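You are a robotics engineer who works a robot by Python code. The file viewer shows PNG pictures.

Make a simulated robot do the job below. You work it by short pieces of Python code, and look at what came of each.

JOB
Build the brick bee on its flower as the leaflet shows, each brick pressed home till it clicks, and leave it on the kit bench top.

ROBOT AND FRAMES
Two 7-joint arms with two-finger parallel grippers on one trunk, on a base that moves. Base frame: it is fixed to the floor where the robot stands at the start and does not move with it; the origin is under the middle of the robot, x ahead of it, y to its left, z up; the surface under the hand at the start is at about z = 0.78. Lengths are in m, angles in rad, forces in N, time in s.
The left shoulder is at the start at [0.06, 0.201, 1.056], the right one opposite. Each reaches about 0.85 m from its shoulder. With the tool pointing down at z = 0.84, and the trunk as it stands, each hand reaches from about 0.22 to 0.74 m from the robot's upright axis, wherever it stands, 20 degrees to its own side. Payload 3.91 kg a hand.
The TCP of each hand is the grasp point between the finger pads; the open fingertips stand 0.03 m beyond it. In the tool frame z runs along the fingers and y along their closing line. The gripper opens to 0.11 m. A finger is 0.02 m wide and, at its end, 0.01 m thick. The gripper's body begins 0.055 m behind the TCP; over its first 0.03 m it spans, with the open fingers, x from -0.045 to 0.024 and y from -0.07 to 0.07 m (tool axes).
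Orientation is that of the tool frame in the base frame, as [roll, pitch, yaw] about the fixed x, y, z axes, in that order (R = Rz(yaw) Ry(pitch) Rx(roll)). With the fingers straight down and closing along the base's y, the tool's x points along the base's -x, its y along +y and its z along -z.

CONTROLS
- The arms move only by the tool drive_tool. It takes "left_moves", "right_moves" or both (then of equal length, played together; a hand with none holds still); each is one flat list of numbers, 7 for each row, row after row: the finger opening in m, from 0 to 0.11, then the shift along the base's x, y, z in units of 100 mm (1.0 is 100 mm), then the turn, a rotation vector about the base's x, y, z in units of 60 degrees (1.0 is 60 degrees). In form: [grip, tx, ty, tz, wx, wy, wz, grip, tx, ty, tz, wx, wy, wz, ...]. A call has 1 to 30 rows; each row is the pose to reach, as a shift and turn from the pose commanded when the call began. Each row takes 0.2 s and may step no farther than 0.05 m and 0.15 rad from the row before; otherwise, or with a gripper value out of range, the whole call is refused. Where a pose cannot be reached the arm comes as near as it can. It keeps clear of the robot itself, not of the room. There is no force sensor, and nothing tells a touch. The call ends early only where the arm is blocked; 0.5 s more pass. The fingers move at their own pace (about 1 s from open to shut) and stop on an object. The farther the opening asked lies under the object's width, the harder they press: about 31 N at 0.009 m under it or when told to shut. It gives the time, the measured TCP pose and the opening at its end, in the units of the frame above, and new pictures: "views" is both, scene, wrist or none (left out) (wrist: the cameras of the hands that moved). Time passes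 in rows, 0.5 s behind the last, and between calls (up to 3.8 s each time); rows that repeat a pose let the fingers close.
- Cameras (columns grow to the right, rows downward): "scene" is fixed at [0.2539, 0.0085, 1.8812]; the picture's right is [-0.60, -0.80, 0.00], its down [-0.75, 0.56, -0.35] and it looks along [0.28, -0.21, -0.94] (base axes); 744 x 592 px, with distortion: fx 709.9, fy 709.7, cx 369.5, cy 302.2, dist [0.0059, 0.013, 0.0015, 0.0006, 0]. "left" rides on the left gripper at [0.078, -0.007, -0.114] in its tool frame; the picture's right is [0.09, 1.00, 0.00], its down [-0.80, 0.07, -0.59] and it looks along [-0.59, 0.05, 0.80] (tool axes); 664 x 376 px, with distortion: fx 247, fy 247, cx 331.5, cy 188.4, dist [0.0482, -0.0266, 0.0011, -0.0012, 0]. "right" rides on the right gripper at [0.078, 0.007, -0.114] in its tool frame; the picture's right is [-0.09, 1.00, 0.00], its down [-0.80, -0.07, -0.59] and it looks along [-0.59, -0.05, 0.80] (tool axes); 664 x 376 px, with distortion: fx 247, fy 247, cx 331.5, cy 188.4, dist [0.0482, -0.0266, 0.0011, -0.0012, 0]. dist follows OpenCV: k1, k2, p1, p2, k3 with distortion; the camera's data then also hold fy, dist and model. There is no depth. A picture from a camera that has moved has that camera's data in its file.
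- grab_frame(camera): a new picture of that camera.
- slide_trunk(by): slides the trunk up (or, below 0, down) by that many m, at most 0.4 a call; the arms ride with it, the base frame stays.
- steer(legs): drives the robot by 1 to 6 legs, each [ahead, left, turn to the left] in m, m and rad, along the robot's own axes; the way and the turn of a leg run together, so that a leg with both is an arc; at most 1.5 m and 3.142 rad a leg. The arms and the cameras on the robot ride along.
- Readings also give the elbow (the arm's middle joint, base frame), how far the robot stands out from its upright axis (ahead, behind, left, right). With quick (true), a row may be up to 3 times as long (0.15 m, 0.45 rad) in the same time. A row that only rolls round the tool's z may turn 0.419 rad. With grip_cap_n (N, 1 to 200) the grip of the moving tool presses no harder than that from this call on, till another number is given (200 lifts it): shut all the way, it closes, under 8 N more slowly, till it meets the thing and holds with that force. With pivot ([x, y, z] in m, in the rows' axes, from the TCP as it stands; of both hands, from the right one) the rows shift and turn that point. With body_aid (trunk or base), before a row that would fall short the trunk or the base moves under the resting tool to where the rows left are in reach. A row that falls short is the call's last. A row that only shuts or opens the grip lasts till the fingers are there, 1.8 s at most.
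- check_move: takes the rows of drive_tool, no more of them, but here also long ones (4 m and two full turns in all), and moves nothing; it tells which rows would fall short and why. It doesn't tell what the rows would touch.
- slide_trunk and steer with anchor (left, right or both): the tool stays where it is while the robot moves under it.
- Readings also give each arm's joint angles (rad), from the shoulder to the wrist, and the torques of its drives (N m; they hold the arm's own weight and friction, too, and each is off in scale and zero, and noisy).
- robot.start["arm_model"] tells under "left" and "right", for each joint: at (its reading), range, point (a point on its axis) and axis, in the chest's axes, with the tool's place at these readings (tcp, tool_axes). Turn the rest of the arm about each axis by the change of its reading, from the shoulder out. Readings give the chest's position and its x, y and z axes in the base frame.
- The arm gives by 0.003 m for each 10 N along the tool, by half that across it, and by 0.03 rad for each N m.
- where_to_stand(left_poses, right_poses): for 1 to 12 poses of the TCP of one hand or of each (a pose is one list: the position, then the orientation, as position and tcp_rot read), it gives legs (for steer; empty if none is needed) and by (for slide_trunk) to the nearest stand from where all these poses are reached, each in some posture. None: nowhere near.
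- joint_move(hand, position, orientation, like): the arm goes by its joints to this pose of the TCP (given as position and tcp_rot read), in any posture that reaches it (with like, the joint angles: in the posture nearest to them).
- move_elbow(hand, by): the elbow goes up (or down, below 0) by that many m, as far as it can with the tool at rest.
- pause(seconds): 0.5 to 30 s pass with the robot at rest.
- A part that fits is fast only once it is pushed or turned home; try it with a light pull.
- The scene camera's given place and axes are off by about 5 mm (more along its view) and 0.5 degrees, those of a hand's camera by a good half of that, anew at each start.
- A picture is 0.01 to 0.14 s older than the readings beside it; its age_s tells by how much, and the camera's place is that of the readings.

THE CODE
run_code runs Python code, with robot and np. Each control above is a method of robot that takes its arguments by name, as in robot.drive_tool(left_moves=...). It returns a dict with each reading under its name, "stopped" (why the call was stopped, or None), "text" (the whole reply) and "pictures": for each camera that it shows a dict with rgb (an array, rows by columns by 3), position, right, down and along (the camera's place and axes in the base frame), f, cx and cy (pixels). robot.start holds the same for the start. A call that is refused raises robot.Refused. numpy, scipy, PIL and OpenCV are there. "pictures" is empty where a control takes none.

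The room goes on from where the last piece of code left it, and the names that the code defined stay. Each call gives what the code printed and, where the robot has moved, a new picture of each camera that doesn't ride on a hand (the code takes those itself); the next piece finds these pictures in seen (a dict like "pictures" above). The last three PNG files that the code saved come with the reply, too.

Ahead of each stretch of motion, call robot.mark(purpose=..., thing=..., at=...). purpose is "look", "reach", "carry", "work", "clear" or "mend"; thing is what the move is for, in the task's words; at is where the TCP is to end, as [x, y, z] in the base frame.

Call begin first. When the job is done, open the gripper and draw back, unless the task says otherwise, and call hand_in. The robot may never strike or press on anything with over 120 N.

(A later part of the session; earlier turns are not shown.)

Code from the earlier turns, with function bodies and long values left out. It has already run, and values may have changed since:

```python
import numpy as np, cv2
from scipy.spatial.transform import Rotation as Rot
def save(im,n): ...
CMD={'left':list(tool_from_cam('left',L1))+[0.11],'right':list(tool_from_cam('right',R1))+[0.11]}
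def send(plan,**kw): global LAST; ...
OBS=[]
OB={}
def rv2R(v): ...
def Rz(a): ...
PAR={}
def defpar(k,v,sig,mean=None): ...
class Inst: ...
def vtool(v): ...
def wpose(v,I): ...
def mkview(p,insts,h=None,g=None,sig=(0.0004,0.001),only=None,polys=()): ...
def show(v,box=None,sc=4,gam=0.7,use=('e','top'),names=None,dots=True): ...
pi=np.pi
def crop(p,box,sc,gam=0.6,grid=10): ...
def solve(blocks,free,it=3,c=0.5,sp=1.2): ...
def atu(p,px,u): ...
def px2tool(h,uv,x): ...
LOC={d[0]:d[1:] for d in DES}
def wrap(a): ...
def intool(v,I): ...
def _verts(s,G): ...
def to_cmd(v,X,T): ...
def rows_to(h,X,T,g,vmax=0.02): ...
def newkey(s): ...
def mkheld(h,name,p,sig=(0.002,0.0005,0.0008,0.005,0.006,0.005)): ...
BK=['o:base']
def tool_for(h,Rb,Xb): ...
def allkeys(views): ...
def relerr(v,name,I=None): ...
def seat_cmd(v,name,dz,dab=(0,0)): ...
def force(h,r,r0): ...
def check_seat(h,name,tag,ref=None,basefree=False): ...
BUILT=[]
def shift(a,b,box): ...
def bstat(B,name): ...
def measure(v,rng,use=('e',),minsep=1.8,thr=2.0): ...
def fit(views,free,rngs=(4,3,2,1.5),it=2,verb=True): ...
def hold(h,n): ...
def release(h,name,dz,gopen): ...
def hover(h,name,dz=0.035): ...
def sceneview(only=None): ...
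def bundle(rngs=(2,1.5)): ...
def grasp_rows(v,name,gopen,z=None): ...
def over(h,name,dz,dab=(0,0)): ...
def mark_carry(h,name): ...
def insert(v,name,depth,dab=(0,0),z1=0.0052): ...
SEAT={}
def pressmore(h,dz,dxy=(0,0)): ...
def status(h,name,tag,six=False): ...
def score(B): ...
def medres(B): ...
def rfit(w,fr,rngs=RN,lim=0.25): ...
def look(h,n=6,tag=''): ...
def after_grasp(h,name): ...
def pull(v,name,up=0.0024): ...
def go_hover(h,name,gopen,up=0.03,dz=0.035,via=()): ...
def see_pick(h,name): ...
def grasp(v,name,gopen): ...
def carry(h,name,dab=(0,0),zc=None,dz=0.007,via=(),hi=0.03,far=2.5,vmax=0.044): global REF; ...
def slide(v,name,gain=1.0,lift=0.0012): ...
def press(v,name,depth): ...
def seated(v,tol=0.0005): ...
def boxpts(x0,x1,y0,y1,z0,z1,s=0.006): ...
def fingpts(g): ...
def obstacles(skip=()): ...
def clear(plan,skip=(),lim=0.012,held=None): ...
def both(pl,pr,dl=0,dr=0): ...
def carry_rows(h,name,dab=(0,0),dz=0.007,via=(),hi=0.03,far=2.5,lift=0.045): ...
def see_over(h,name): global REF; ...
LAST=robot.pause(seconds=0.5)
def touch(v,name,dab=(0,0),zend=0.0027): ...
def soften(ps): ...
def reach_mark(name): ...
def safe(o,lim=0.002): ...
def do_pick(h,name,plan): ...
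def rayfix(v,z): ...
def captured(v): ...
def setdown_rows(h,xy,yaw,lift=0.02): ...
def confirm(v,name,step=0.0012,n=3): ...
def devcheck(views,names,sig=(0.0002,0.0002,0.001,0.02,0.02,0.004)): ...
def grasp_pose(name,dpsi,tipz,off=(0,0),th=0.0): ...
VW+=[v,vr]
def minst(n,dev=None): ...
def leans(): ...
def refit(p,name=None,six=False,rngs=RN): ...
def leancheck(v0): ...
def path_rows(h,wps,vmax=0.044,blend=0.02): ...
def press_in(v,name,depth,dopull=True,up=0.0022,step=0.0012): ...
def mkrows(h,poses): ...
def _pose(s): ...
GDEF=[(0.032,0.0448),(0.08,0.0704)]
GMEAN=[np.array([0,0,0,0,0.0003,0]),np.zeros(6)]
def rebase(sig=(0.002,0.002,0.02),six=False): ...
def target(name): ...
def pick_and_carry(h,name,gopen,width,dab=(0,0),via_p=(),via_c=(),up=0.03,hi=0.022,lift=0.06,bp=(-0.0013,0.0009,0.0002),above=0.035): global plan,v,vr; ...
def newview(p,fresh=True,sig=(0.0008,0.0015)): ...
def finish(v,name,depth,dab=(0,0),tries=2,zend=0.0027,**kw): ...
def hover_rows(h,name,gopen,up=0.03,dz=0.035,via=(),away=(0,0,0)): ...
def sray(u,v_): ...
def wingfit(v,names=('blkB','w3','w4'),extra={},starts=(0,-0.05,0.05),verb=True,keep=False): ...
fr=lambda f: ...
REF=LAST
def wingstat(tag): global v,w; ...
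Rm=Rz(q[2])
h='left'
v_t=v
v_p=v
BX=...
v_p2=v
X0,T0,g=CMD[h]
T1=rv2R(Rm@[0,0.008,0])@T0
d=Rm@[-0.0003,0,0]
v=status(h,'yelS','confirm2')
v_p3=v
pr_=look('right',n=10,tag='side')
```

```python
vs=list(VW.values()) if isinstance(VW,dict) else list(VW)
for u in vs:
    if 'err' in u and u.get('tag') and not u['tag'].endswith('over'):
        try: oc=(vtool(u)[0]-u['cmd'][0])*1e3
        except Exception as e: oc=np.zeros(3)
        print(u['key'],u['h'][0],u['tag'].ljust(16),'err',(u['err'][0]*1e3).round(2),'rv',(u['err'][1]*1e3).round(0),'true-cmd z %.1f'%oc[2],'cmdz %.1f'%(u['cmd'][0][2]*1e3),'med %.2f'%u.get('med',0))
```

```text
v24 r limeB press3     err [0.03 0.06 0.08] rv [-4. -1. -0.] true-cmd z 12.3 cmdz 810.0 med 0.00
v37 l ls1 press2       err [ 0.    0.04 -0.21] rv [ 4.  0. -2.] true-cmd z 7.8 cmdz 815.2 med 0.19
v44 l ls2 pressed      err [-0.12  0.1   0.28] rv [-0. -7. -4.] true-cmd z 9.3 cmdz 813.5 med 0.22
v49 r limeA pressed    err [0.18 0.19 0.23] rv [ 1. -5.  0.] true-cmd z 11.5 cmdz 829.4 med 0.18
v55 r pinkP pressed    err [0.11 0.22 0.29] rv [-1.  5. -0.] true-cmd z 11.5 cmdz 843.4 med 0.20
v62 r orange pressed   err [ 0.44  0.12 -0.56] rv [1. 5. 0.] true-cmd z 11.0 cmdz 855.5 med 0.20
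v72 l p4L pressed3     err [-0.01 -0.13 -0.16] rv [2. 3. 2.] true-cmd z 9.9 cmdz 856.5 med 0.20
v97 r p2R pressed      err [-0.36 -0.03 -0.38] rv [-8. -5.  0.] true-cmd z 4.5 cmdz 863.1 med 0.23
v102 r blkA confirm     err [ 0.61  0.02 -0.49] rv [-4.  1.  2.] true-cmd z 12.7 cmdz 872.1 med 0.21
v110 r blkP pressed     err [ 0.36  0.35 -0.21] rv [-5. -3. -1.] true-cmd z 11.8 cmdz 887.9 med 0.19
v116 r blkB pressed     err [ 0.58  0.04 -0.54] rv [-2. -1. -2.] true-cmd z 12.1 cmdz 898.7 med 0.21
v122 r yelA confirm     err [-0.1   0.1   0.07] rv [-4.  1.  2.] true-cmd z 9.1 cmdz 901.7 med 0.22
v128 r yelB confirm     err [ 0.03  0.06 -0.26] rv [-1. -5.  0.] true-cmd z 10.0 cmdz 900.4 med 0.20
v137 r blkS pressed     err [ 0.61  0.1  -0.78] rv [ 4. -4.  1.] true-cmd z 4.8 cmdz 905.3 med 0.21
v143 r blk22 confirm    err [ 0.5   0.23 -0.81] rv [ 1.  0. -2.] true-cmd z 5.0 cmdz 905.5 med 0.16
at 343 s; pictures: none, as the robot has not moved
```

```python
def relv(u):
    H=[I for I in u['insts'] if I.mode=='held']
    if not H: return None
    nm=H[0].ob.name; Ms=[I for I in u['insts'] if I.mode=='model']; B0=[I for I in u['insts'] if I.ob.name=='base']
    if not B0: return None
    J=Inst(OB[nm],'model',B0[0].key,LOC[nm]); J.grp=tuple(getattr(Ms[0],'grp',())) if Ms else ()
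    Rb,Xb=J.pose(); R,X=wpose(u,H[0]); Rm_=Rb@Rz(-LOC[nm][4]); return nm,Rm_.T@(X-Xb),Rm_.T@Rot.from_matrix(R@Rb.T).as_rotvec(),PAR[H[0].key]
print(len(vs),len(OBS))
for u in vs:
    t=u.get('tag') or ''
    if u['h']=='scene' or any(s in t for s in('held','hover','over')): continue
    r=relv(u)
    if r is None: continue
    oc=(vtool(u)[0]-u['cmd'][0])*1e3
    print(u['key'],u['h'][0],t.ljust(16),'err',(r[1]*1e3).round(2),'rv',(r[2]*1e3).round(0),'oc %.1f'%oc[2],'heldz %.1f'%(r[3][2]*1e3))
print([ (i,p['tag']) for i,p in enumerate(OBS)])
```

```text
47 174
v24 r limeB press3     err [-0.11  0.05  0.46] rv [-4. -1.  0.] oc 12.3 heldz 37.0
v37 l ls1 press2       err [-0.    0.19  0.1 ] rv [ 4.  1. -3.] oc 7.8 heldz 38.1
v44 l ls2 pressed      err [-0.13  0.34  0.6 ] rv [ 0. -6. -5.] oc 9.3 heldz 37.4
v49 r limeA pressed    err [0.12 0.18 0.28] rv [ 1. -5. -0.] oc 11.5 heldz 36.6
v55 r pinkP pressed    err [0.07 0.21 0.29] rv [-1.  5. -0.] oc 11.5 heldz 31.4
v62 r orange pressed   err [ 0.39  0.11 -0.51] rv [ 1.  5. -0.] oc 11.0 heldz 37.3
v72 l p4L pressed3     err [-0.01 -0.17 -0.07] rv [2. 3. 2.] oc 9.9 heldz 36.9
v97 r p2R pressed      err [-0.36 -0.03 -0.38] rv [-8. -5.  0.] oc 4.5 heldz 38.4
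v102 r blkA confirm     err [ 0.61  0.02 -0.49] rv [9. 1. 2.] oc 12.7 heldz 36.3
v110 r blkP pressed     err [ 0.36  0.35 -0.21] rv [-3. -4. -1.] oc 11.8 heldz 31.9
v116 r blkB pressed     err [ 0.58  0.05 -0.54] rv [ 3. -1. -2.] oc 12.1 heldz 37.0
v122 r yelA confirm     err [-0.1   0.1   0.07] rv [ 2. -8.  2.] oc 9.1 heldz 36.5
v128 r yelB confirm     err [ 0.03  0.06 -0.26] rv [ 4. -8.  0.] oc 10.0 heldz 36.1
v137 r blkS pressed     err [ 0.61  0.1  -0.78] rv [ 9. -7.  1.] oc 4.8 heldz 36.6
v143 r blk22 confirm    err [ 0.51  0.24 -0.81] rv [ 5. -1. -2.] oc 5.0 heldz 36.7
[(0, 'leaf1'), (1, ''), (2, 'leaf2'), (3, 'limeB hover'), (4, 'limeB held'), (5, 'limeB over'), (6, 'limeB at studs'), (7, 'limeB at studs 2'), (8, 'limeB z0'), (9, 'limeB press'), (10, 'limeB press2'), (11, 'limeB press3'), (12, 'limeB pull'), (13, 'ls1 hover'), (14, 'limeA hover'), (15, ''), (16, 'ls1 held'), (17, 'limeA held'), (18, 'ls1 over'), (19, 'ls1 press'), (20, 'ls1 slide'), (21, 'ls1 press'), (22, 'ls1 press2'), (23, 'ls1 pull'), (24, 'ls2 hover'), (25, 'ls2 held'), (26, 'ls2 over'), (27, 'ls2 touch'), (28, 'ls2 slide'), (29, 'ls2 pressed'), (30, 'ls2 pull'), (31, 'limeA over'), (32, 'limeA over'), (33, 'limeA touch'), (34, 'limeA pressed'), (35, 'limeA pull'), (36, 'pinkP hover'), (37, 'pinkP held'), (38, 'pinkP over'), (39, 'pinkP touch'), (40, 'pinkP pressed'), (41, 'pinkP pull'), (42, 'orange held'), (43, 'orange over'), (44, 'orange touch'), (45, 'orange slide'), (46, 'orange slide'), (47, 'orange pressed'), (48, 'orange pull'), (49, 'p4L hover'), (50, 'p4L held'), (51, 'p4R hover'), (52, 'p4R held'), (53, 'p4L over'), (54, 'p4L touch'), (55, 'p4L pressed'), (56, 'p4L pressed2'), (57, 'p4L pressed3'), (58, 'p4L pull'), (59, 'p4R down'), (60, 'p2L held'), (61, 'p4R held'), (62, 'p4R over'),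 (63, 'p4R touch'), (64, 'p4R pressed'), (65, 'p4R pull'), (66, 'p2R hover'), (67, 'p2L over'), (68, 'p2L touch'), (69, 'p2L slide'), (70, 'p2L slide'), (71, 'p2L pressed'), (72, 'p2L confirm'), (73, 'p2L pull'), (74, 'p2R hover'), (75, 'p2R held'), (76, 'p2R over'), (77, 'p2R touch'), (78, 'p2R pressed'), (79, 'p2R pull'), (80, 'p2R pressed'), (81, 'blkA held'), (82, 'blkA over'), (83, 'blkA touch'), (84, 'blkA pressed'), (85, 'blkA confirm'), (86, 'blkA pull'), (87, 'blkP hover'), (88, 'blkP held'), (89, 'blkP over'), (90, 'blkP touch'), (91, 'blkP slide'), (92, 'blkP slide'), (93, 'blkP pressed'), (94, 'blkP pull'), (95, 'blkB held'), (96, 'blkB over'), (97, 'blkB touch'), (98, 'blkB pressed'), (99, 'blkB pull'), (100, 'yelA held'), (101, 'yelA over'), (102, 'yelA touch'), (103, 'yelA pressed'), (104, 'yelA confirm'), (105, 'yelA pull'), (106, 'yelB held'), (107, 'yelB over'), (108, 'yelB touch'), (109, 'yelB pressed'), (110, 'yelB confirm'), (111, 'yelB pull'), (112, 'blkS held'), (113, 'blkS over'), (114, 'blkS touch'), (115, 'blkS slide'), (116, 'blkS slide'), (117, 'blkS pressed'), (118, 'blkS pull'), (119, 'blkS pressed'), (120, 'blk22 held'), (121, 'blk22 over'), (122, 'blk22 touch'), (123, 'blk22 slide'), (124, 'blk22 pressed'), (125, 'blk22 confirm'), (126, 'blk22 pull'), (127, 'blk22 pressed'), (128, 'w4 hover'), (129, 'w4 down'), (130, 'w4 held'), (131, 'w4 over'), (132, 'w4 touch'), (133, 'w4 pressed'), (134, 'w4 confirm'), (135, 'w4 confirm'), (136, 'w4 pull'), (137, 'w3 hover'), (138, 'w3 held'), (139, 'w3 over'), (140, 'w3 touch'), (141, 'w3 pressed'), (142, 'w3 pull'), (143, 'w2 hover'), (144, 'w2 held'), (145, 'w2 over'), (146, 'w2 touch'), (147, 'w2 pressed'), (148, 'w2 inclined'), (149, 'w2 released'), (150, 'w1 hover'), (151, 'w1 held'), (152, 'w1 over'),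 (153, 'w1 touch'), (154, 'w1 rock'), (155, 'w1 pressed'), (156, 'wings over'), (157, 'wings pressed'), (158, 'wings confirm'), (159, ''), (160, 'yelC held'), (161, 'yelC over'), (162, 'yelC touch'), (163, 'yelC pressed'), (164, 'yelC confirm'), (165, 'yelC confirm2'), (166, 'yelC pull'), (167, 'yelS held'), (168, 'yelS over'), (169, 'yelS touch'), (170, 'yelS pressed'), (171, 'yelS confirm'), (172, 'yelS confirm2'), (173, 'side')]
at 343 s; pictures: none, as the robot has not moved
```

```python
NS={'limeB':8,'ls1':4,'ls2':4,'limeA':8,'pinkP':8,'orange':8,'p4L':4,'p4R':4,'p2L':2,'p2R':2,'blkA':8,'blkP':8,'blkB':4,'yelA':4,'yelB':4,'blkS':2,'blk22':2,'w4':4,'w3':4,'yelC':8,'yelS':8}
ref={}
for i,p in enumerate(OBS):
    t=p['tag']; nm=t.split(' ')[0] if t else ''
    if nm not in NS or any(s in t for s in('held','hover','down')): continue
    d=(p['X'][2]-p['cmd'][0][2])*1e3
    if 'over' in t: ref[nm]=d
    print(i,p['h'][0],t.ljust(16),'cmdz %.1f readz %.2f defl %.1f per stud %.2f'%(p['cmd'][0][2]*1e3,p['X'][2]*1e3,d-ref[nm],(d-ref[nm])/NS[nm]))
```

```text
6.1 readz 826.96 defl 0.3 per stud 0.03
7 r limeB at studs 2 cmdz 826.1 readz 826.96 defl 0.3 per stud 0.03
8 r limeB z0         cmdz 821.5 readz 825.35 defl 3.2 per stud 0.40
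9 r limeB press      cmdz 817.0 readz 825.05 defl 7.4 per stud 0.93
10 r limeB press2     cmdz 813.0 readz 822.56 defl 8.9 per stud 1.12
11 r limeB press3     cmdz 810.0 readz 822.46 defl 11.8 per stud 1.48
12 r limeB pull       cmdz 824.1 readz 824.43 defl -0.3 per stud -0.03
18 l ls1 over         cmdz 828.8 readz 829.77 defl 0.0 per stud 0.00
19 l ls1 press        cmdz 819.7 readz 826.47 defl 5.8 per stud 1.44
20 l ls1 slide        cmdz 824.4 readz 826.80 defl 1.4 per stud 0.35
21 l ls1 press        cmdz 818.2 readz 823.61 defl 4.4 per stud 1.10
22 l ls1 press2       cmdz 815.2 readz 821.80 defl 5.6 per stud 1.40
23 l ls1 pull         cmdz 824.6 readz 825.05 defl -0.6 per stud -0.14
26 l ls2 over         cmdz 827.6 readz 828.19 defl 0.0 per stud 0.00
27 l ls2 touch        cmdz 823.4 readz 826.55 defl 2.6 per stud 0.64
28 l ls2 slide        cmdz 823.4 readz 826.28 defl 2.3 per stud 0.58
29 l ls2 pressed      cmdz 813.5 readz 822.51 defl 8.4 per stud 2.11
30 l ls2 pull         cmdz 823.4 readz 824.64 defl 0.7 per stud 0.16
31 r limeA over       cmdz 848.0 readz 848.77 defl 0.0 per stud 0.00
32 r limeA over       cmdz 848.0 readz 847.70 defl 0.0 per stud 0.00
33 r limeA touch      cmdz 843.6 readz 845.73 defl 2.5 per stud 0.31
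34 r limeA pressed    cmdz 829.4 readz 841.41 defl 12.3 per stud 1.54
35 r limeA pull       cmdz 843.3 readz 844.16 defl 1.2 per stud 0.15
38 r pinkP over       cmdz 861.5 readz 861.79 defl 0.0 per stud 0.00
39 r pinkP touch      cmdz 857.6 readz 858.80 defl 0.9 per stud 0.11
40 r pinkP pressed    cmdz 843.4 readz 855.32 defl 11.6 per stud 1.45
41 r pinkP pull       cmdz 857.3 readz 856.37 defl -1.3 per stud -0.16
43 r orange over      cmdz 873.8 readz 873.09 defl 0.0 per stud 0.00
44 r orange touch     cmdz 869.7 readz 871.11 defl 2.1 per stud 0.26
45 r orange slide     cmdz 869.7 readz 870.83 defl 1.8 per stud 0.23
46 r orange slide     cmdz 869.7 readz 871.69 defl 2.7 per stud 0.34
47 r orange pressed   cmdz 855.5 readz 867.84 defl 13.0 per stud 1.63
48 r orange pull      cmdz 869.4 readz 869.63 defl 0.9 per stud 0.12
53 l p4L over         cmdz 871.8 readz 873.71 defl 0.0 per stud 0.00
54 l p4L touch        cmdz 867.5 readz 869.77 defl 0.4 per stud 0.09
55 l p4L pressed      cmdz 859.0 readz 866.16 defl 5.3 per stud 1.31
56 l p4L pressed2     cmdz 857.7 readz 866.03 defl 6.4 per stud 1.61
57 l p4L pressed3     cmdz 856.5 readz 866.03 defl 7.6 per stud 1.91
58 l p4L pull         cmdz 866.8 readz 867.47 defl -1.2 per stud -0.31
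62 r p4R over         cmdz 873.1 readz 873.71 defl 0.0 per stud 0.00
63 r p4R touch        cmdz 869.5 readz 871.32 defl 1.2 per stud 0.29
64 r p4R pressed      cmdz 859.3 readz 866.34 defl 6.4 per stud 1.60
65 r p4R pull         cmdz 869.0 readz 868.30 defl -1.4 per stud -0.34
67 l p2L over         cmdz 871.1 readz 872.18 defl 0.0 per stud 0.00
68 l p2L touch        cmdz 866.9 readz 868.51 defl 0.5 per stud 0.26
69 l p2L slide        cmdz 866.9 readz 868.43 defl 0.4 per stud 0.22
70 l p2L slide        cmdz 866.9 readz 868.47 defl 0.5 per stud 0.24
71 l p2L pressed      cmdz 859.7 readz 865.02 defl 4.2 per stud 2.11
72 l p2L confirm      cmdz 858.5 readz 864.98 defl 5.4 per stud 2.69
73 l p2L pull         cmdz 866.8 readz 868.55 defl 0.7 per stud 0.33
76 r p2R over         cmdz 875.1 readz 875.47 defl 0.0 per stud 0.00
77 r p2R touch        cmdz 870.8 readz 872.04 defl 0.9 per stud 0.43
78 r p2R pressed      cmdz 863.1 readz 867.46 defl 4.0 per stud 1.99
79 r p2R pull         cmdz 870.3 readz 870.43 defl -0.2 per stud -0.12
80 r p2R pressed      cmdz 863.1 readz 869.01 defl 5.5 per stud 2.77
82 r blkA over        cmdz 893.0 readz 892.89 defl 0.0 per stud 0.00
83 r blkA touch       cmdz 888.0 readz 888.29 defl 0.4 per stud 0.05
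84 r blkA pressed     cmdz 873.3 readz 885.83 defl 12.6 per stud 1.57
85 r blkA confirm     cmdz 872.1 readz 885.85 defl 13.8 per stud 1.73
86 r blkA pull        cmdz 887.3 readz 887.27 defl 0.0 per stud 0.01
89 r blkP over        cmdz 907.0 readz 907.55 defl 0.0 per stud 0.00
90 r blkP touch       cmdz 902.6 readz 903.87 defl 0.7 per stud 0.09
91 r blkP slide       cmdz 902.6 readz 905.01 defl 1.8 per stud 0.23
92 r blkP slide       cmdz 902.6 readz 903.45 defl 0.3 per stud 0.04
93 r blkP pressed     cmdz 887.9 readz 899.39 defl 10.9 per stud 1.37
94 r blkP pull        cmdz 901.9 readz 901.69 defl -0.8 per stud -0.10
96 r blkB over        cmdz 918.7 readz 920.35 defl 0.0 per stud 0.00
97 r blkB touch       cmdz 913.9 readz 914.52 defl -1.0 per stud -0.26
98 r blkB pressed     cmdz 898.7 readz 912.59 defl 12.2 per stud 3.06
99 r blkB pull        cmdz 913.4 readz 914.62 defl -0.4 per stud -0.11
101 r yelA over        cmdz 918.4 readz 917.90 defl 0.0 per stud 0.00
102 r yelA touch       cmdz 913.6 readz 915.03 defl 1.9 per stud 0.48
103 r yelA pressed     cmdz 902.9 readz 910.19 defl 7.8 per stud 1.94
104 r yelA confirm     cmdz 901.7 readz 911.42 defl 10.2 per stud 2.55
105 r yelA pull        cmdz 912.5 readz 911.02 defl -1.0 per stud -0.25
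107 r yelB over        cmdz 917.7 readz 917.88 defl 0.0 per stud 0.00
108 r yelB touch       cmdz 912.8 readz 913.77 defl 0.8 per stud 0.20
109 r yelB pressed     cmdz 901.6 readz 910.75 defl 9.0 per stud 2.24
110 r yelB confirm     cmdz 900.4 readz 910.80 defl 10.2 per stud 2.55
111 r yelB pull        cmdz 912.1 readz 912.03 defl -0.3 per stud -0.07
113 r blkS over        cmdz 918.1 readz 918.19 defl 0.0 per stud 0.00
114 r blkS touch       cmdz 914.0 readz 913.75 defl -0.3 per stud -0.16
115 r blkS slide       cmdz 914.0 readz 913.92 defl -0.2 per stud -0.08
116 r blkS slide       cmdz 914.0 readz 914.50 defl 0.4 per stud 0.21
117 r blkS pressed     cmdz 906.5 readz 909.04 defl 2.5 per stud 1.24
118 r blkS pull        cmdz 912.5 readz 912.01 defl -0.6 per stud -0.28
119 r blkS pressed     cmdz 905.3 readz 911.58 defl 6.2 per stud 3.10
121 r blk22 over       cmdz 918.7 readz 917.63 defl 0.0 per stud 0.00
122 r blk22 touch      cmdz 914.4 readz 912.70 defl -0.6 per stud -0.30
123 r blk22 slide      cmdz 914.4 readz 912.56 defl -0.7 per stud -0.37
124 r blk22 pressed    cmdz 906.7 readz 911.28 defl 5.7 per stud 2.84
125 r blk22 confirm    cmdz 905.5 readz 911.14 defl 6.7 per stud 3.37
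126 r blk22 pull       cmdz 913.1 readz 913.69 defl 1.7 per stud 0.84
127 r blk22 pressed    cmdz 907.3 readz 909.52 defl 3.3 per stud 1.66
131 r w4 over          cmdz 939.0 readz 939.50 defl 0.0 per stud 0.00
132 r w4 touch         cmdz 934.2 readz 935.63 defl 1.0 per stud 0.24
133 r w4 pressed       cmdz 923.5 readz 931.53 defl 7.6 per stud 1.89
134 r w4 confirm       cmdz 922.3 readz 931.42 defl 8.7 per stud 2.16
135 r w4 confirm       cmdz 921.1 readz 931.43 defl 9.9 per stud 2.47
136 r w4 pull          cmdz 932.9 readz 932.12 defl -1.2 per stud -0.31
139 r w3 over          cmdz 939.0 readz 939.57 defl 0.0 per stud 0.00
140 r w3 touch         cmdz 934.8 readz 935.87 defl 0.4 per stud 0.10
141 r w3 pressed       cmdz 922.9 readz 931.80 defl 8.3 per stud 2.06
142 r w3 pull          cmdz 933.7 readz 934.59 defl 0.2 per stud 0.06
161 r yelC over        cmdz 939.0 readz 939.37 defl 0.0 per stud 0.00
162 r yelC touch       cmdz 934.9 readz 937.32 defl 2.1 per stud 0.26
163 r yelC pressed     cmdz 920.2 readz 932.74 defl 12.2 per stud 1.53
164 r yelC confirm     cmdz 918.8 readz 932.35 defl 13.2 per stud 1.65
165 r yelC confirm2    cmdz 917.4 readz 931.79 defl 14.1 per stud 1.76
166 r yelC pull        cmdz 933.5 readz 932.99 defl -0.8 per stud -0.10
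168 l yelS over        cmdz 936.2 readz 937.43 defl 0.0 per stud 0.00
169 l yelS touch       cmdz 932.3 readz 933.65 defl 0.1 per stud 0.01
170 l yelS pressed     cmdz 916.8 readz 930.01 defl 12.0 per stud 1.50
171 l yelS confirm     cmdz 914.0 readz 929.46 defl 14.2 per stud 1.78
172 l yelS confirm2    cmdz 911.2 readz 929.06 defl 16.6 per stud 2.08
at 343 s; pictures: none, as the robot has not moved
```

```python
V={u['key']:u for u in vs}
np.set_printoptions(suppress=True,linewidth=200)
print('leaves, early views'); devcheck([V[k] for k in('v39','v41','v44')],['ls1','limeB'])
print('leaves, limeA views'); devcheck([V[k] for k in('v46','v49')],['ls1','ls2','limeB'])
print('leaves, all'); devcheck([V[k] for k in('v46','v49','v51','v53','v55','v58','v64','v68','v77','v82','v93','v104')],['ls1','ls2'])
print('petals'); devcheck([V[k] for k in('v82','v93','v97','v99','v102','v106','v110','v114','v116')],['p4L','p4R','orange'])
print('petals2'); devcheck([V[k] for k in('v99','v102','v104','v106','v114','v119','v125','v131','v139')],['p4L','p4R','p2L','p2R'])
```

```text
leaves, early views
   ls1 [-0.02 -0.02  0.44 -7.93 -3.56  1.12] +- [0.44 6.73 8.23]
   limeB [ 0.02 -0.02 -0.   -5.17 -2.69  2.02] +- [0.21 5.03 5.68]
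   med 0.192
leaves, limeA views
   ls1 [ 0.03 -0.03  0.06 -1.4  -2.11  0.41] +- [ 0.53 15.58  9.9 ]
   ls2 [ 0.03  0.01  0.12 -3.26 -3.99  0.23] +- [ 0.49 15.36  9.95]
   limeB [-0.02  0.02 -0.15 -3.54 -1.65 -0.07] +- [ 0.66 12.94 15.96]
   med 0.181
leaves, all
   ls1 [ 0.03 -0.03  0.07 -3.01 -2.79  0.97] +- [ 0.21 12.72  7.38]
   ls2 [ 0.05  0.    0.11 -3.49 -4.12  0.12] +- [ 0.25 13.38  8.37]
   med 0.2
petals
   p4L [ 0.09  0.25  0.26 -8.92 -1.07 -0.88] +- [0.18 3.74 3.09]
   p4R [ 0.    0.31 -0.05 -6.76 -1.99 -0.57] +- [0.18 3.39 2.99]
   orange [  0.03   0.17   0.07 -13.57   1.18  -0.03] +- [0.21 7.56 5.23]
   med 0.212
petals2
   p4L [  0.13   0.17  -0.22 -10.08   4.19  -0.79] +- [0.45 6.89 6.02]
   p4R [ -0.04   0.26   0.43 -16.    -6.09   0.25] +- [0.44 6.99 5.41]
   p2L [ 0.01  0.09  0.23 -8.93  3.33  0.3 ] +- [ 0.34 15.25 12.72]
   p2R [  0.05   0.24   0.   -16.06   7.15  -0.93] +- [0.44 8.29 8.77]
   med 0.21
at 343 s; pictures: none, as the robot has not moved
```

```python
def leancheck(p,built,held=None,sigrot=0.0012,q0=None):
    kb=newkey('base'); defpar(kb,np.r_[(PAR[BK[0]][:3] if q0 is None else q0),0,0,0],[0.002,0.002,0.02,0.002,0.02,0.02]); gs=[]
    for i,(zp,zf) in enumerate(GDEF):
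        g=newkey('lean'); defpar(g,GMEAN[i],[0.015,0.015,0.0002,0.00025,0.00025,0.004],mean=GMEAN[i]); gs.append((g,zp,zf))
    ins=[Inst(OB['base'],'table',kb)]
    for n in built:
        I=Inst(OB[n],'model',kb,LOC[n]); I.grp=tuple(gs); ins.append(I)
    if held is not None: ins.append(held)
    u=mkview(p,ins,sig=(0.001,sigrot)); u['use']=('e','top','in'); fr=[u['key'],kb]+[g[0] for g in gs]
    sd,B=rfit(u,fr); q=PAR[kb]
    print('  base z,tilt(a,b)',round(q[3]*1e3,2),(Rz(q[2]).T@[q[4],q[5],0]*1e3).round(1)[:2],'+-',(sd[kb][4:]*1e3).round(1),'leans',[(PAR[g[0]]*1e3).round(2).tolist() for g in gs],[(sd[g[0]][:2]*1e3).round(1).tolist() for g in gs])
    return u
hy=[I for I in v_t['insts'] if I.mode=='held']
for i in (139,161):
    p=OBS[i]; nm=p['tag'].split()[0]; built=BUILT[:BUILT.index(nm)]
    kk=[k for k in PAR if k.startswith('held:'+nm)]; 
    R0={'w3':Rz(0)@np.diag([1,-1,-1.]),'yelC':Rz(pi)@np.diag([1,-1,-1.])}[nm]
    u=leancheck(p,built,Inst(OB[nm],'held',kk[1],R0=R0))
pr_=look('right',n=12,tag='side'); u=leancheck(pr_,BUILT); u_side=u; save(show(u,(440,40,664,260),5,gam=0.7),'a.png')
```

```text
v190 right w3 over score 736 med 0.22 starts 6 [-0.3 -0.6 -0.1 -0.1  0.1 -0. ]
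  base z,tilt(a,b) 0.56 [-1.6 -1.3] +- [7.1 5.9] leans [[-4.04, 3.22, -0.02, 0.07, 0.13, 0.71], [-3.55, -2.88, 0.01, 0.0, 0.15, 0.74]] [[9.7, 7.9], [7.6, 6.3]]
v191 right yelC over score 434 med 0.20 starts 1 [-0.  -0.  -0.1  0.   0.  -0. ]
  base z,tilt(a,b) 0.26 [-3.4 -1.3] +- [6.6 7.9] leans [[-4.13, 3.64, 0.0, -0.05, 0.25, 0.27], [-5.58, 2.57, 0.0, 0.06, 0.01, -0.13]] [[8.8, 9.8], [10.9, 10.6]]
v192 right side score 691 med 0.26 starts 1 [ 0.2 -0.1 -0.1 -0.  -0.  -0.1]
  base z,tilt(a,b) 0.29 [-3.   6.7] +- [5.  6.4] leans [[-5.34, 0.11, 0.01, -0.0, 0.23, -0.29], [0.94, 3.78, 0.04, 0.02, 0.04, -0.1]] [[6.7, 6.2], [5.0, 4.5]]
at 343 s; pictures: a.png
```

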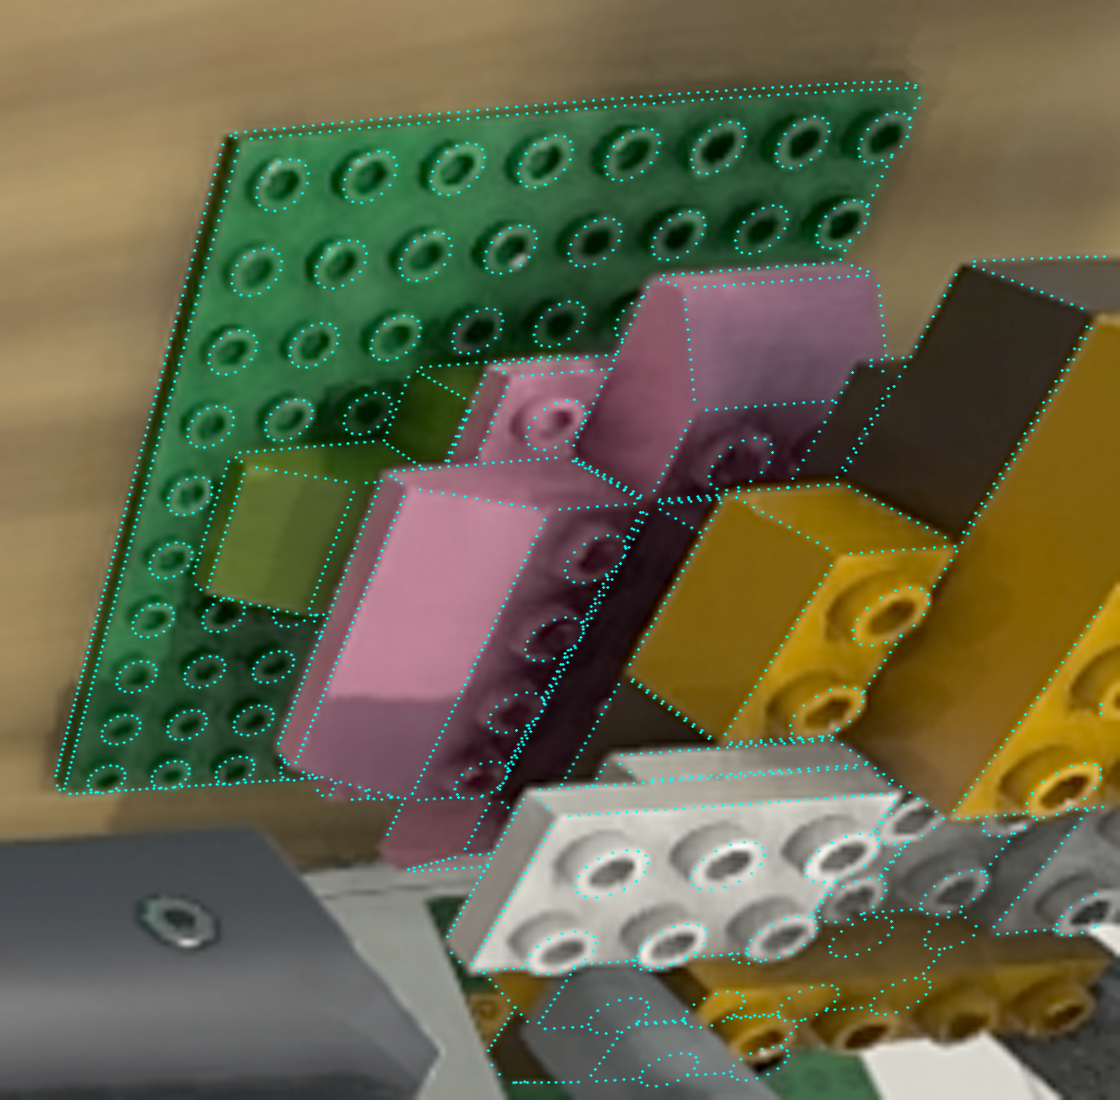

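```python
X0,T0,g=CMD[h]; d=Rm@[-0.0004,-0.0014,0]; T1=rv2R(Rm@[0.004,0,0])@T0
send({h:[(X0+d*0.5+[0,0,-0.0008],T1,g),(X0+d+[0,0,-0.0016],T1,g)]})
v=status(h,'yelS','confirm3'); print('F model',(Rm.T@force(h,LAST,REF)[0]).round(1),rayfix(v,0)*1e3)
for nm,box in BX: print(nm,shift(v_p3,v,box))
v_p4=v
pr2=look('right',n=12,tag='side2')
SB=[('base',(485,65,600,110)),('leaf',(478,125,520,165)),('petal',(515,130,570,180)),('p2',(560,90,618,138)),('yelB',(585,135,630,185)),('w1',(535,196,615,234)),('yelS',(582,232,660,252))]
for nm,box in SB: print(' side',nm,shift(pr_,pr2,box))
```

```text
v193 left yelS confirm3 score 684 med 0.24 starts 1 [-0.1  0.2  0.3  0.1 -0.3 -0. ]
  base moved [ 0.3 -1.   0.4] [] lean [[-3.9, 3.5, -0.0, -0.0, 0.2, 0.3], [-3.3, 2.7, -0.0, 0.1, 0.1, 0.4]] held [-1.5, 0.0, 37.0, 0.6, -1.3, -0.4]
yelS rel. to seat (a,b,z) mm [ 0.4   0.09 -0.35] mrad [ 2.6 -3.5  2.5]
over-command mm [ 3.  -0.7 19.1] F [ 2.6  2.4 38.3]
F model [ 1.3  3.3 38.3] [0.17885932 0.06572201 0.        ]
w1 (array([0.02, 0.2 ], dtype=float32), 0.97)
w2 (array([ 0.19, -0.02], dtype=float32), 0.97)
yelC (array([0.19, 0.14], dtype=float32), 0.96)
blkS (array([-0.02,  0.09], dtype=float32), 0.99)
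own (array([0.15, 0.12], dtype=float32), 0.93)
 side base (array([-0.33,  0.25], dtype=float32), 0.94)
 side leaf (array([-0.44,  0.14], dtype=float32), 0.95)
 side petal (array([-0.63,  0.17], dtype=float32), 0.93)
 side p2 (array([-0.47,  0.19], dtype=float32), 0.94)
 side yelB (array([-1.  ,  0.05], dtype=float32), 0.97)
 side w1 (array([-0.99, -0.05], dtype=float32), 0.97)
 side yelS (array([-0.77,  0.13], dtype=float32), 0.96)
at 344 s; pictures: scene
```

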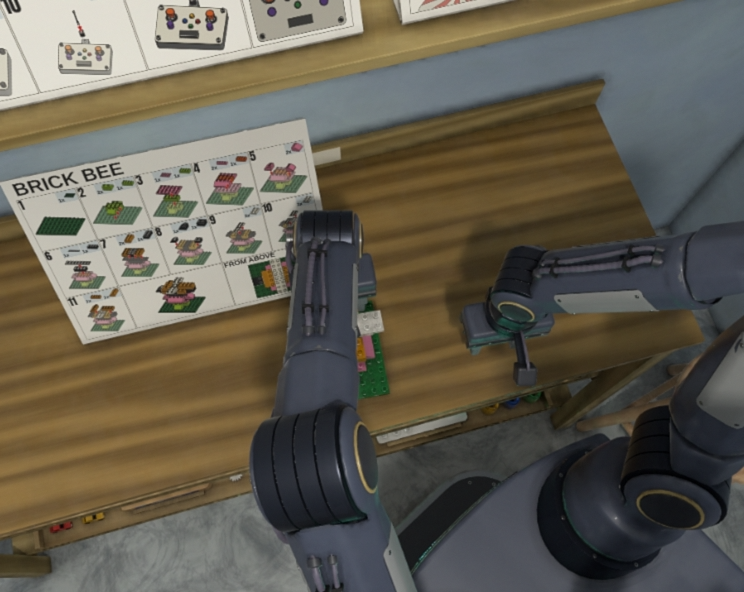

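```python
X0,T0,g=CMD[h]; Tn=rv2R(Rm@[0.002,0.003,0])@v_t['cmd'][1]; Xn=SEAT[h]+[0,0,0.0016]; z0=vtool(v)[0][2]
rv=Rot.from_matrix(Tn@T0.T).as_rotvec()
send({h:[(X0+(Xn-X0)*f,rv2R(rv*f)@T0,g) for f in(0.3,0.6,0.85,1.0)]})
w=refit(look(h,tag='yelS pull'),'yelS',six=True); print('rose',(vtool(w)[0][2]-z0)*1e3); save(show(w,(200,60,470,220),5,gam=0.7),'a.png')
for nm,box in BX: print(nm,shift(v_p4,w,box))
pr3=look('right',n=12,tag='side3')
for nm,box in SB: print(' side',nm,shift(pr2,pr3,box))
```

```text
v194 left yelS pull score 687 med 0.24 starts 1 [ 0.1 -0.5 -0.  -0.1 -0.   0. ]
  base moved [-0.6  2.  -1.2] [ 0.1 -4.1 -1.1] lean [[-2.9, 0.2, 0.0, -0.0, 0.1, 0.2], [-3.3, 0.2, -0.0, 0.0, 0.1, 0.2]] held [-1.5, 0.0, 37.0, 0.6, -1.4, -0.6]
yelS rel. to seat (a,b,z) mm [ 0.6   0.12 -0.16] mrad [-0.9 -1.8  2.2]
rose 0.549735251223149
w1 (array([ 0.06, -1.03], dtype=float32), 0.96)
w2 (array([-0.21, -0.95], dtype=float32), 0.91)
yelC (array([-0.08, -1.42], dtype=float32), 0.91)
blkS (array([-0.02, -0.01], dtype=float32), 0.98)
own (array([-0.02,  0.02], dtype=float32), 0.98)
 side base (array([ 1.5 , -1.27], dtype=float32), 0.86)
 side leaf (array([ 1.47, -0.41], dtype=float32), 0.87)
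 side petal (array([ 2.18, -1.09], dtype=float32), 0.87)
 side p2 (array([ 2.27, -1.59], dtype=float32), 0.86)
 side yelB (array([ 3.77, -2.08], dtype=float32), 0.91)
 side w1 (array([ 3.83, -1.09], dtype=float32), 0.9)
 side yelS (array([4.17, 0.09], dtype=float32), 0.92)
at 345 s; pictures: scene, a.png
```

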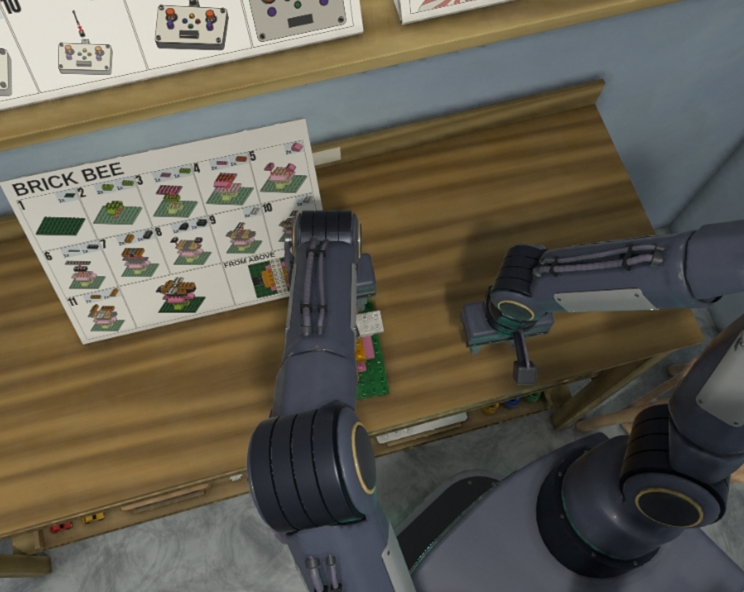

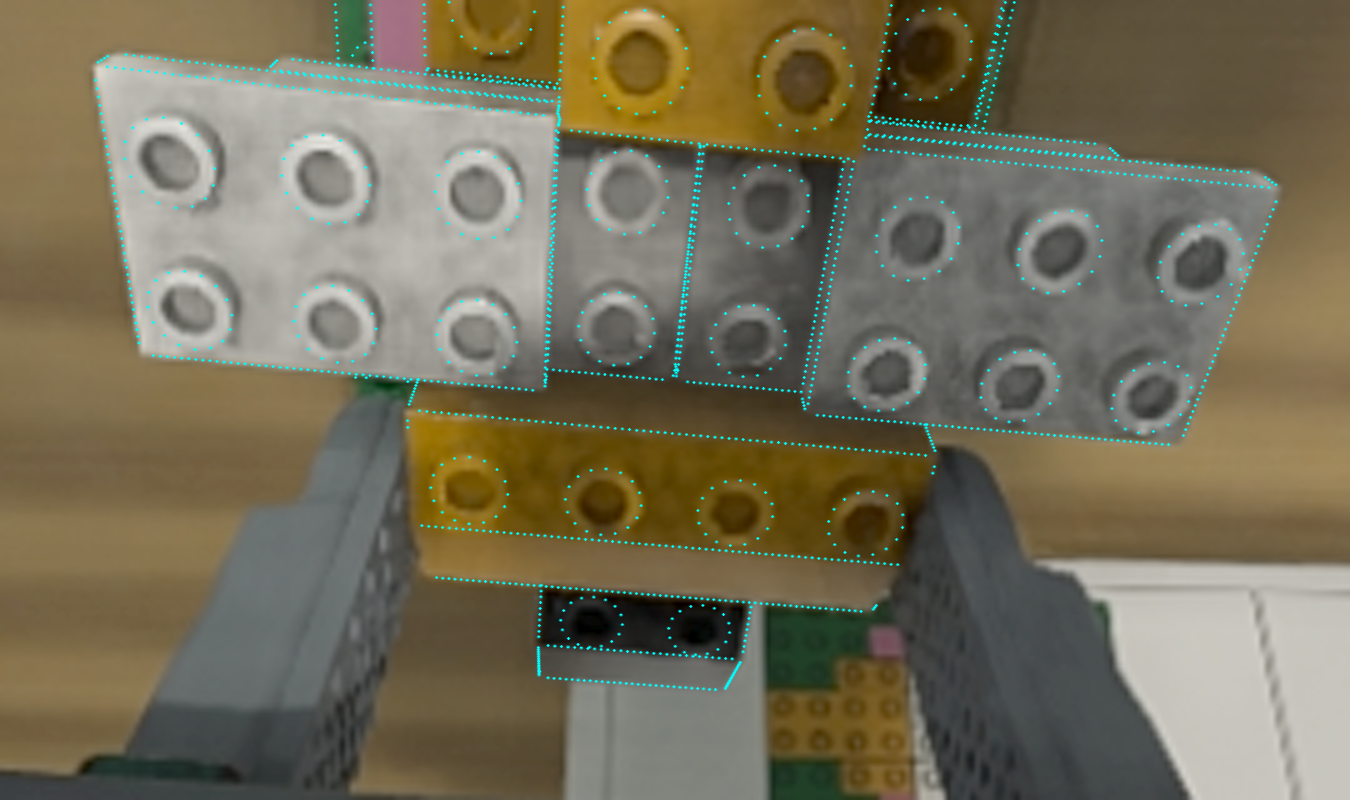

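```python
w_pull=w
seq=[('touch',v_t),('pressed',v_p),('conf',v_p2),('conf2',v_p3),('conf3',v_p4),('pull',w_pull)]
BX2=[('own',(290,146,378,172)),('blkSfar',(302,186,353,202)),('w1out',(218,72,260,132)),('w1in',(280,84,306,132)),('w2out',(410,98,456,146)),('mid',(314,92,366,130)),('yelC',(315,40,372,86)),('yelBl',(286,10,310,70)),('baseL',(262,20,280,66))]
for nm,box in BX2: print(nm.ljust(8),[ (lambda r: None if r is None else r[0].tolist())(shift(v_p,u,box)) for t,u in seq[2:]])
A=crop(v_p2,(262,60,400,210),5); B_=crop(w_pull,(262,60,400,210),5)
A=np.array(A);B_=np.array(B_); save(np.hstack([A,B_]),'a.png')
```

```text
own      [[0.019999999552965164, 0.10000000149011612], [0.029999999329447746, 0.47999998927116394], [0.20999999344348907, 0.6000000238418579], [0.20999999344348907, 0.5899999737739563]]
blkSfar  [[-0.10999999940395355, 0.1599999964237213], [-0.2199999988079071, 0.6000000238418579], [-0.23000000417232513, 0.6499999761581421], [-0.38999998569488525, 0.6399999856948853]]
w1out    [[-0.15000000596046448, 0.11999999731779099], [-0.5099999904632568, 0.27000001072883606], [-0.5799999833106995, 0.49000000953674316], [-0.4699999988079071, -0.49000000953674316]]
w1in     [[-0.009999999776482582, 0.05000000074505806], [-0.17000000178813934, 0.10000000149011612], [-0.03999999910593033, 0.30000001192092896], [-0.03999999910593033, -0.7200000286102295]]
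w2out    [[0.07999999821186066, -0.029999999329447746], [0.17000000178813934, -0.23000000417232513], [0.23000000417232513, -0.25], [0.09000000357627869, -1.2200000286102295]]
mid      [[-0.019999999552965164, 0.019999999552965164], [-0.09000000357627869, 0.10999999940395355], [-0.009999999776482582, 0.18000000715255737], [-0.07000000029802322, -0.5400000214576721]]
yelC     [[0.07000000029802322, 0.0], [0.15000000596046448, -0.18000000715255737], [0.36000001430511475, -0.03999999910593033], [0.25, -1.4900000095367432]]
yelBl    [[-0.05999999865889549, 0.009999999776482582], [-0.25, -0.05999999865889549], [-0.2800000011920929, -0.0], [-0.1599999964237213, -0.6499999761581421]]
baseL    [[-0.2800000011920929, -0.019999999552965164], [-0.699999988079071, 0.3700000047683716], [-1.309999942779541, 0.17000000178813934], [-0.8999999761581421, 1.0499999523162842]]
at 345 s; pictures: a.png
```

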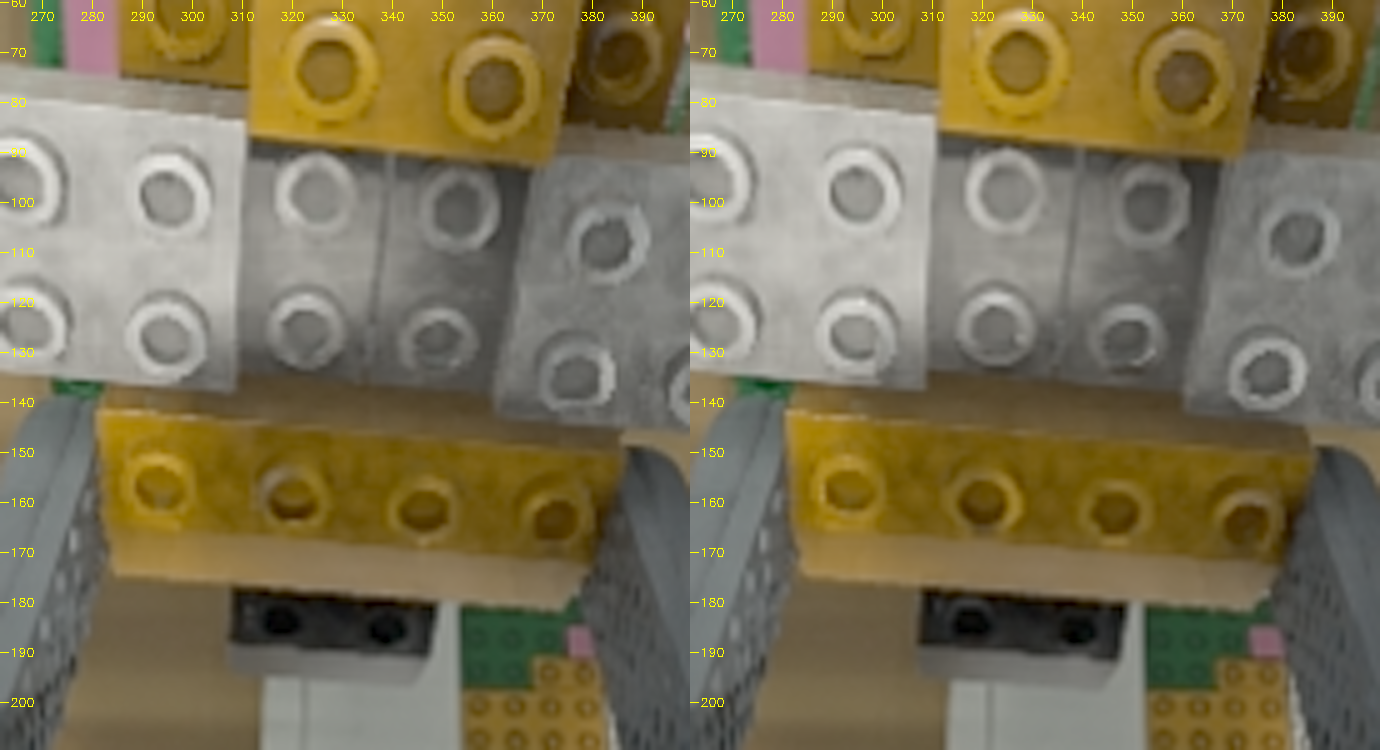

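```python
release(h,'yelS',0.0011,0.08)
v=refit(look(h,n=12,tag='yelS released'),six=True); v_r=v; save(show(v,(200,40,470,220),5,gam=0.7),'a.png')
def grpfit(views,names,zp=0.096,sig=(0.02,0.03,0.0005,0.0001,0.0001,0.004)):
    k=newkey('grp'); defpar(k,np.zeros(6),sig); ws=[]; fr=[k]
    for u in views:
        ins=[]
        for I in u['insts']:
            if I.mode=='model' and I.ob.name in names:
                J=Inst(I.ob,I.mode,I.key,I.loc,None); J.grp=tuple(I.grp)+((k,zp,zp),); ins.append(J)
            else: ins.append(I)
        x=dict(u); x['insts']=ins; ws.append(x); I0=[I for I in u['insts'] if I.mode=='model'][0]
        for q in [u['key'],I0.key]+[g[0] for g in I0.grp]:
            if q not in fr: fr.append(q)
    keep={q:PAR[q].copy() for q in fr[1:]}
    sd,B=fit(ws,fr,(2,1.5,1.5),verb=False); d=PAR[k]
    print('  ',names,'rot a,b',(d[:2]*1e3).round(1),'+-',(sd[k][:2]*1e3).round(1),'dz at a=0 %.2f'%(d[2]*1e3),'dxy',(d[3:5]*1e3).round(2),'med %.3f'%medres(B))
    for q in keep: PAR[q][:]=keep[q]
    return d
devcheck([v],['yelS','yelC','blkS','w1','w2'],sig=(0.001,0.0003,0.0001,0.005,0.005,0.004))
pr4=look('right',n=12,tag='side4'); u=leancheck(pr4,BUILT); u_side=u
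devcheck([u],['yelS','yelC','yelA'],sig=(0.001,0.0001,0.001,0.005,0.005,0.004))
devcheck([v,u],['yelS','yelC','yelA','blkS','w1','w2'],sig=(0.001,0.0005,0.001,0.005,0.005,0.004))
save(show(u,(500,150,664,280),8,gam=0.7),'b.png')
```

```text
v195 left yelS released score 801 med 0.26 starts 1 [ 0.  -0.   0.2  0.  -0.   0. ]
  base moved [-0.1  0.1 -1.3] [-0.9 -3.6  2.9] lean [[-3.0, 0.0, 0.0, -0.0, 0.1, 0.1], [-3.6, -0.7, -0.0, 0.1, 0.0, 0.1]] held 
   yelS [ 0.48  0.28 -0.   -1.82  1.21  0.09] +- [0.1  4.13 3.96]
   yelC [ 0.09  0.47  0.01 -1.82  0.24 -0.31] +- [0.1  4.69 4.71]
   blkS [ 0.1   0.   -0.    0.02  0.28 -0.05] +- [0.1  4.84 4.85]
   w1 [ 0.02  0.34 -0.01 -0.9  -0.93  0.37] +- [0.1  4.53 4.63]
   w2 [-0.1   0.29  0.01 -1.33 -0.23  0.59] +- [0.1  4.51 4.69]
   med 0.224
v196 right side4 score 745 med 0.28 starts 1 [ 0.1  0.2 -0.3 -0.   0.   0. ]
  base z,tilt(a,b) 1.1 [-2.4  3.3] +- [4.9 6.4] leans [[-4.91, -1.6, 0.04, 0.02, 0.23, -0.54], [-0.39, -3.82, 0.15, 0.12, 0.04, -0.82]] [[6.7, 6.2], [5.0, 4.4]]
   yelS [-0.34  0.01  0.93 -3.71 -0.12  0.59] +- [0.19 3.72 4.82]
   yelC [-0.56  0.01  0.7  -1.13 -0.69  0.43] +- [0.2  4.8  4.56]
   yelA [ 0.01 -0.   -0.15  0.18 -0.    0.  ] +- [0.75 4.94 5.  ]
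   med 0.265
   yelS [ 0.18  0.41  0.6  -3.08  1.42  0.5 ] +- [0.19 3.43 3.82]
   yelC [-0.01  0.62  0.26 -1.26 -0.06 -0.51] +- [0.19 4.6  4.4 ]
   yelA [ 0.03 -0.04 -0.16  0.2   0.    0.01] +- [0.77 4.94 5.  ]
   blkS [ 0.31  0.11 -0.08 -0.17  0.23 -0.06] +- [0.64 4.87 4.84]
   w1 [-0.11  0.52  0.38  0.48 -3.06  0.54] +- [0.15 3.64 4.11]
   w2 [-0.21  0.41  0.28 -1.75 -0.32  0.53] +- [0.26 4.28 4.63]
   med 0.237
at 345 s; pictures: scene, a.png, b.png
```

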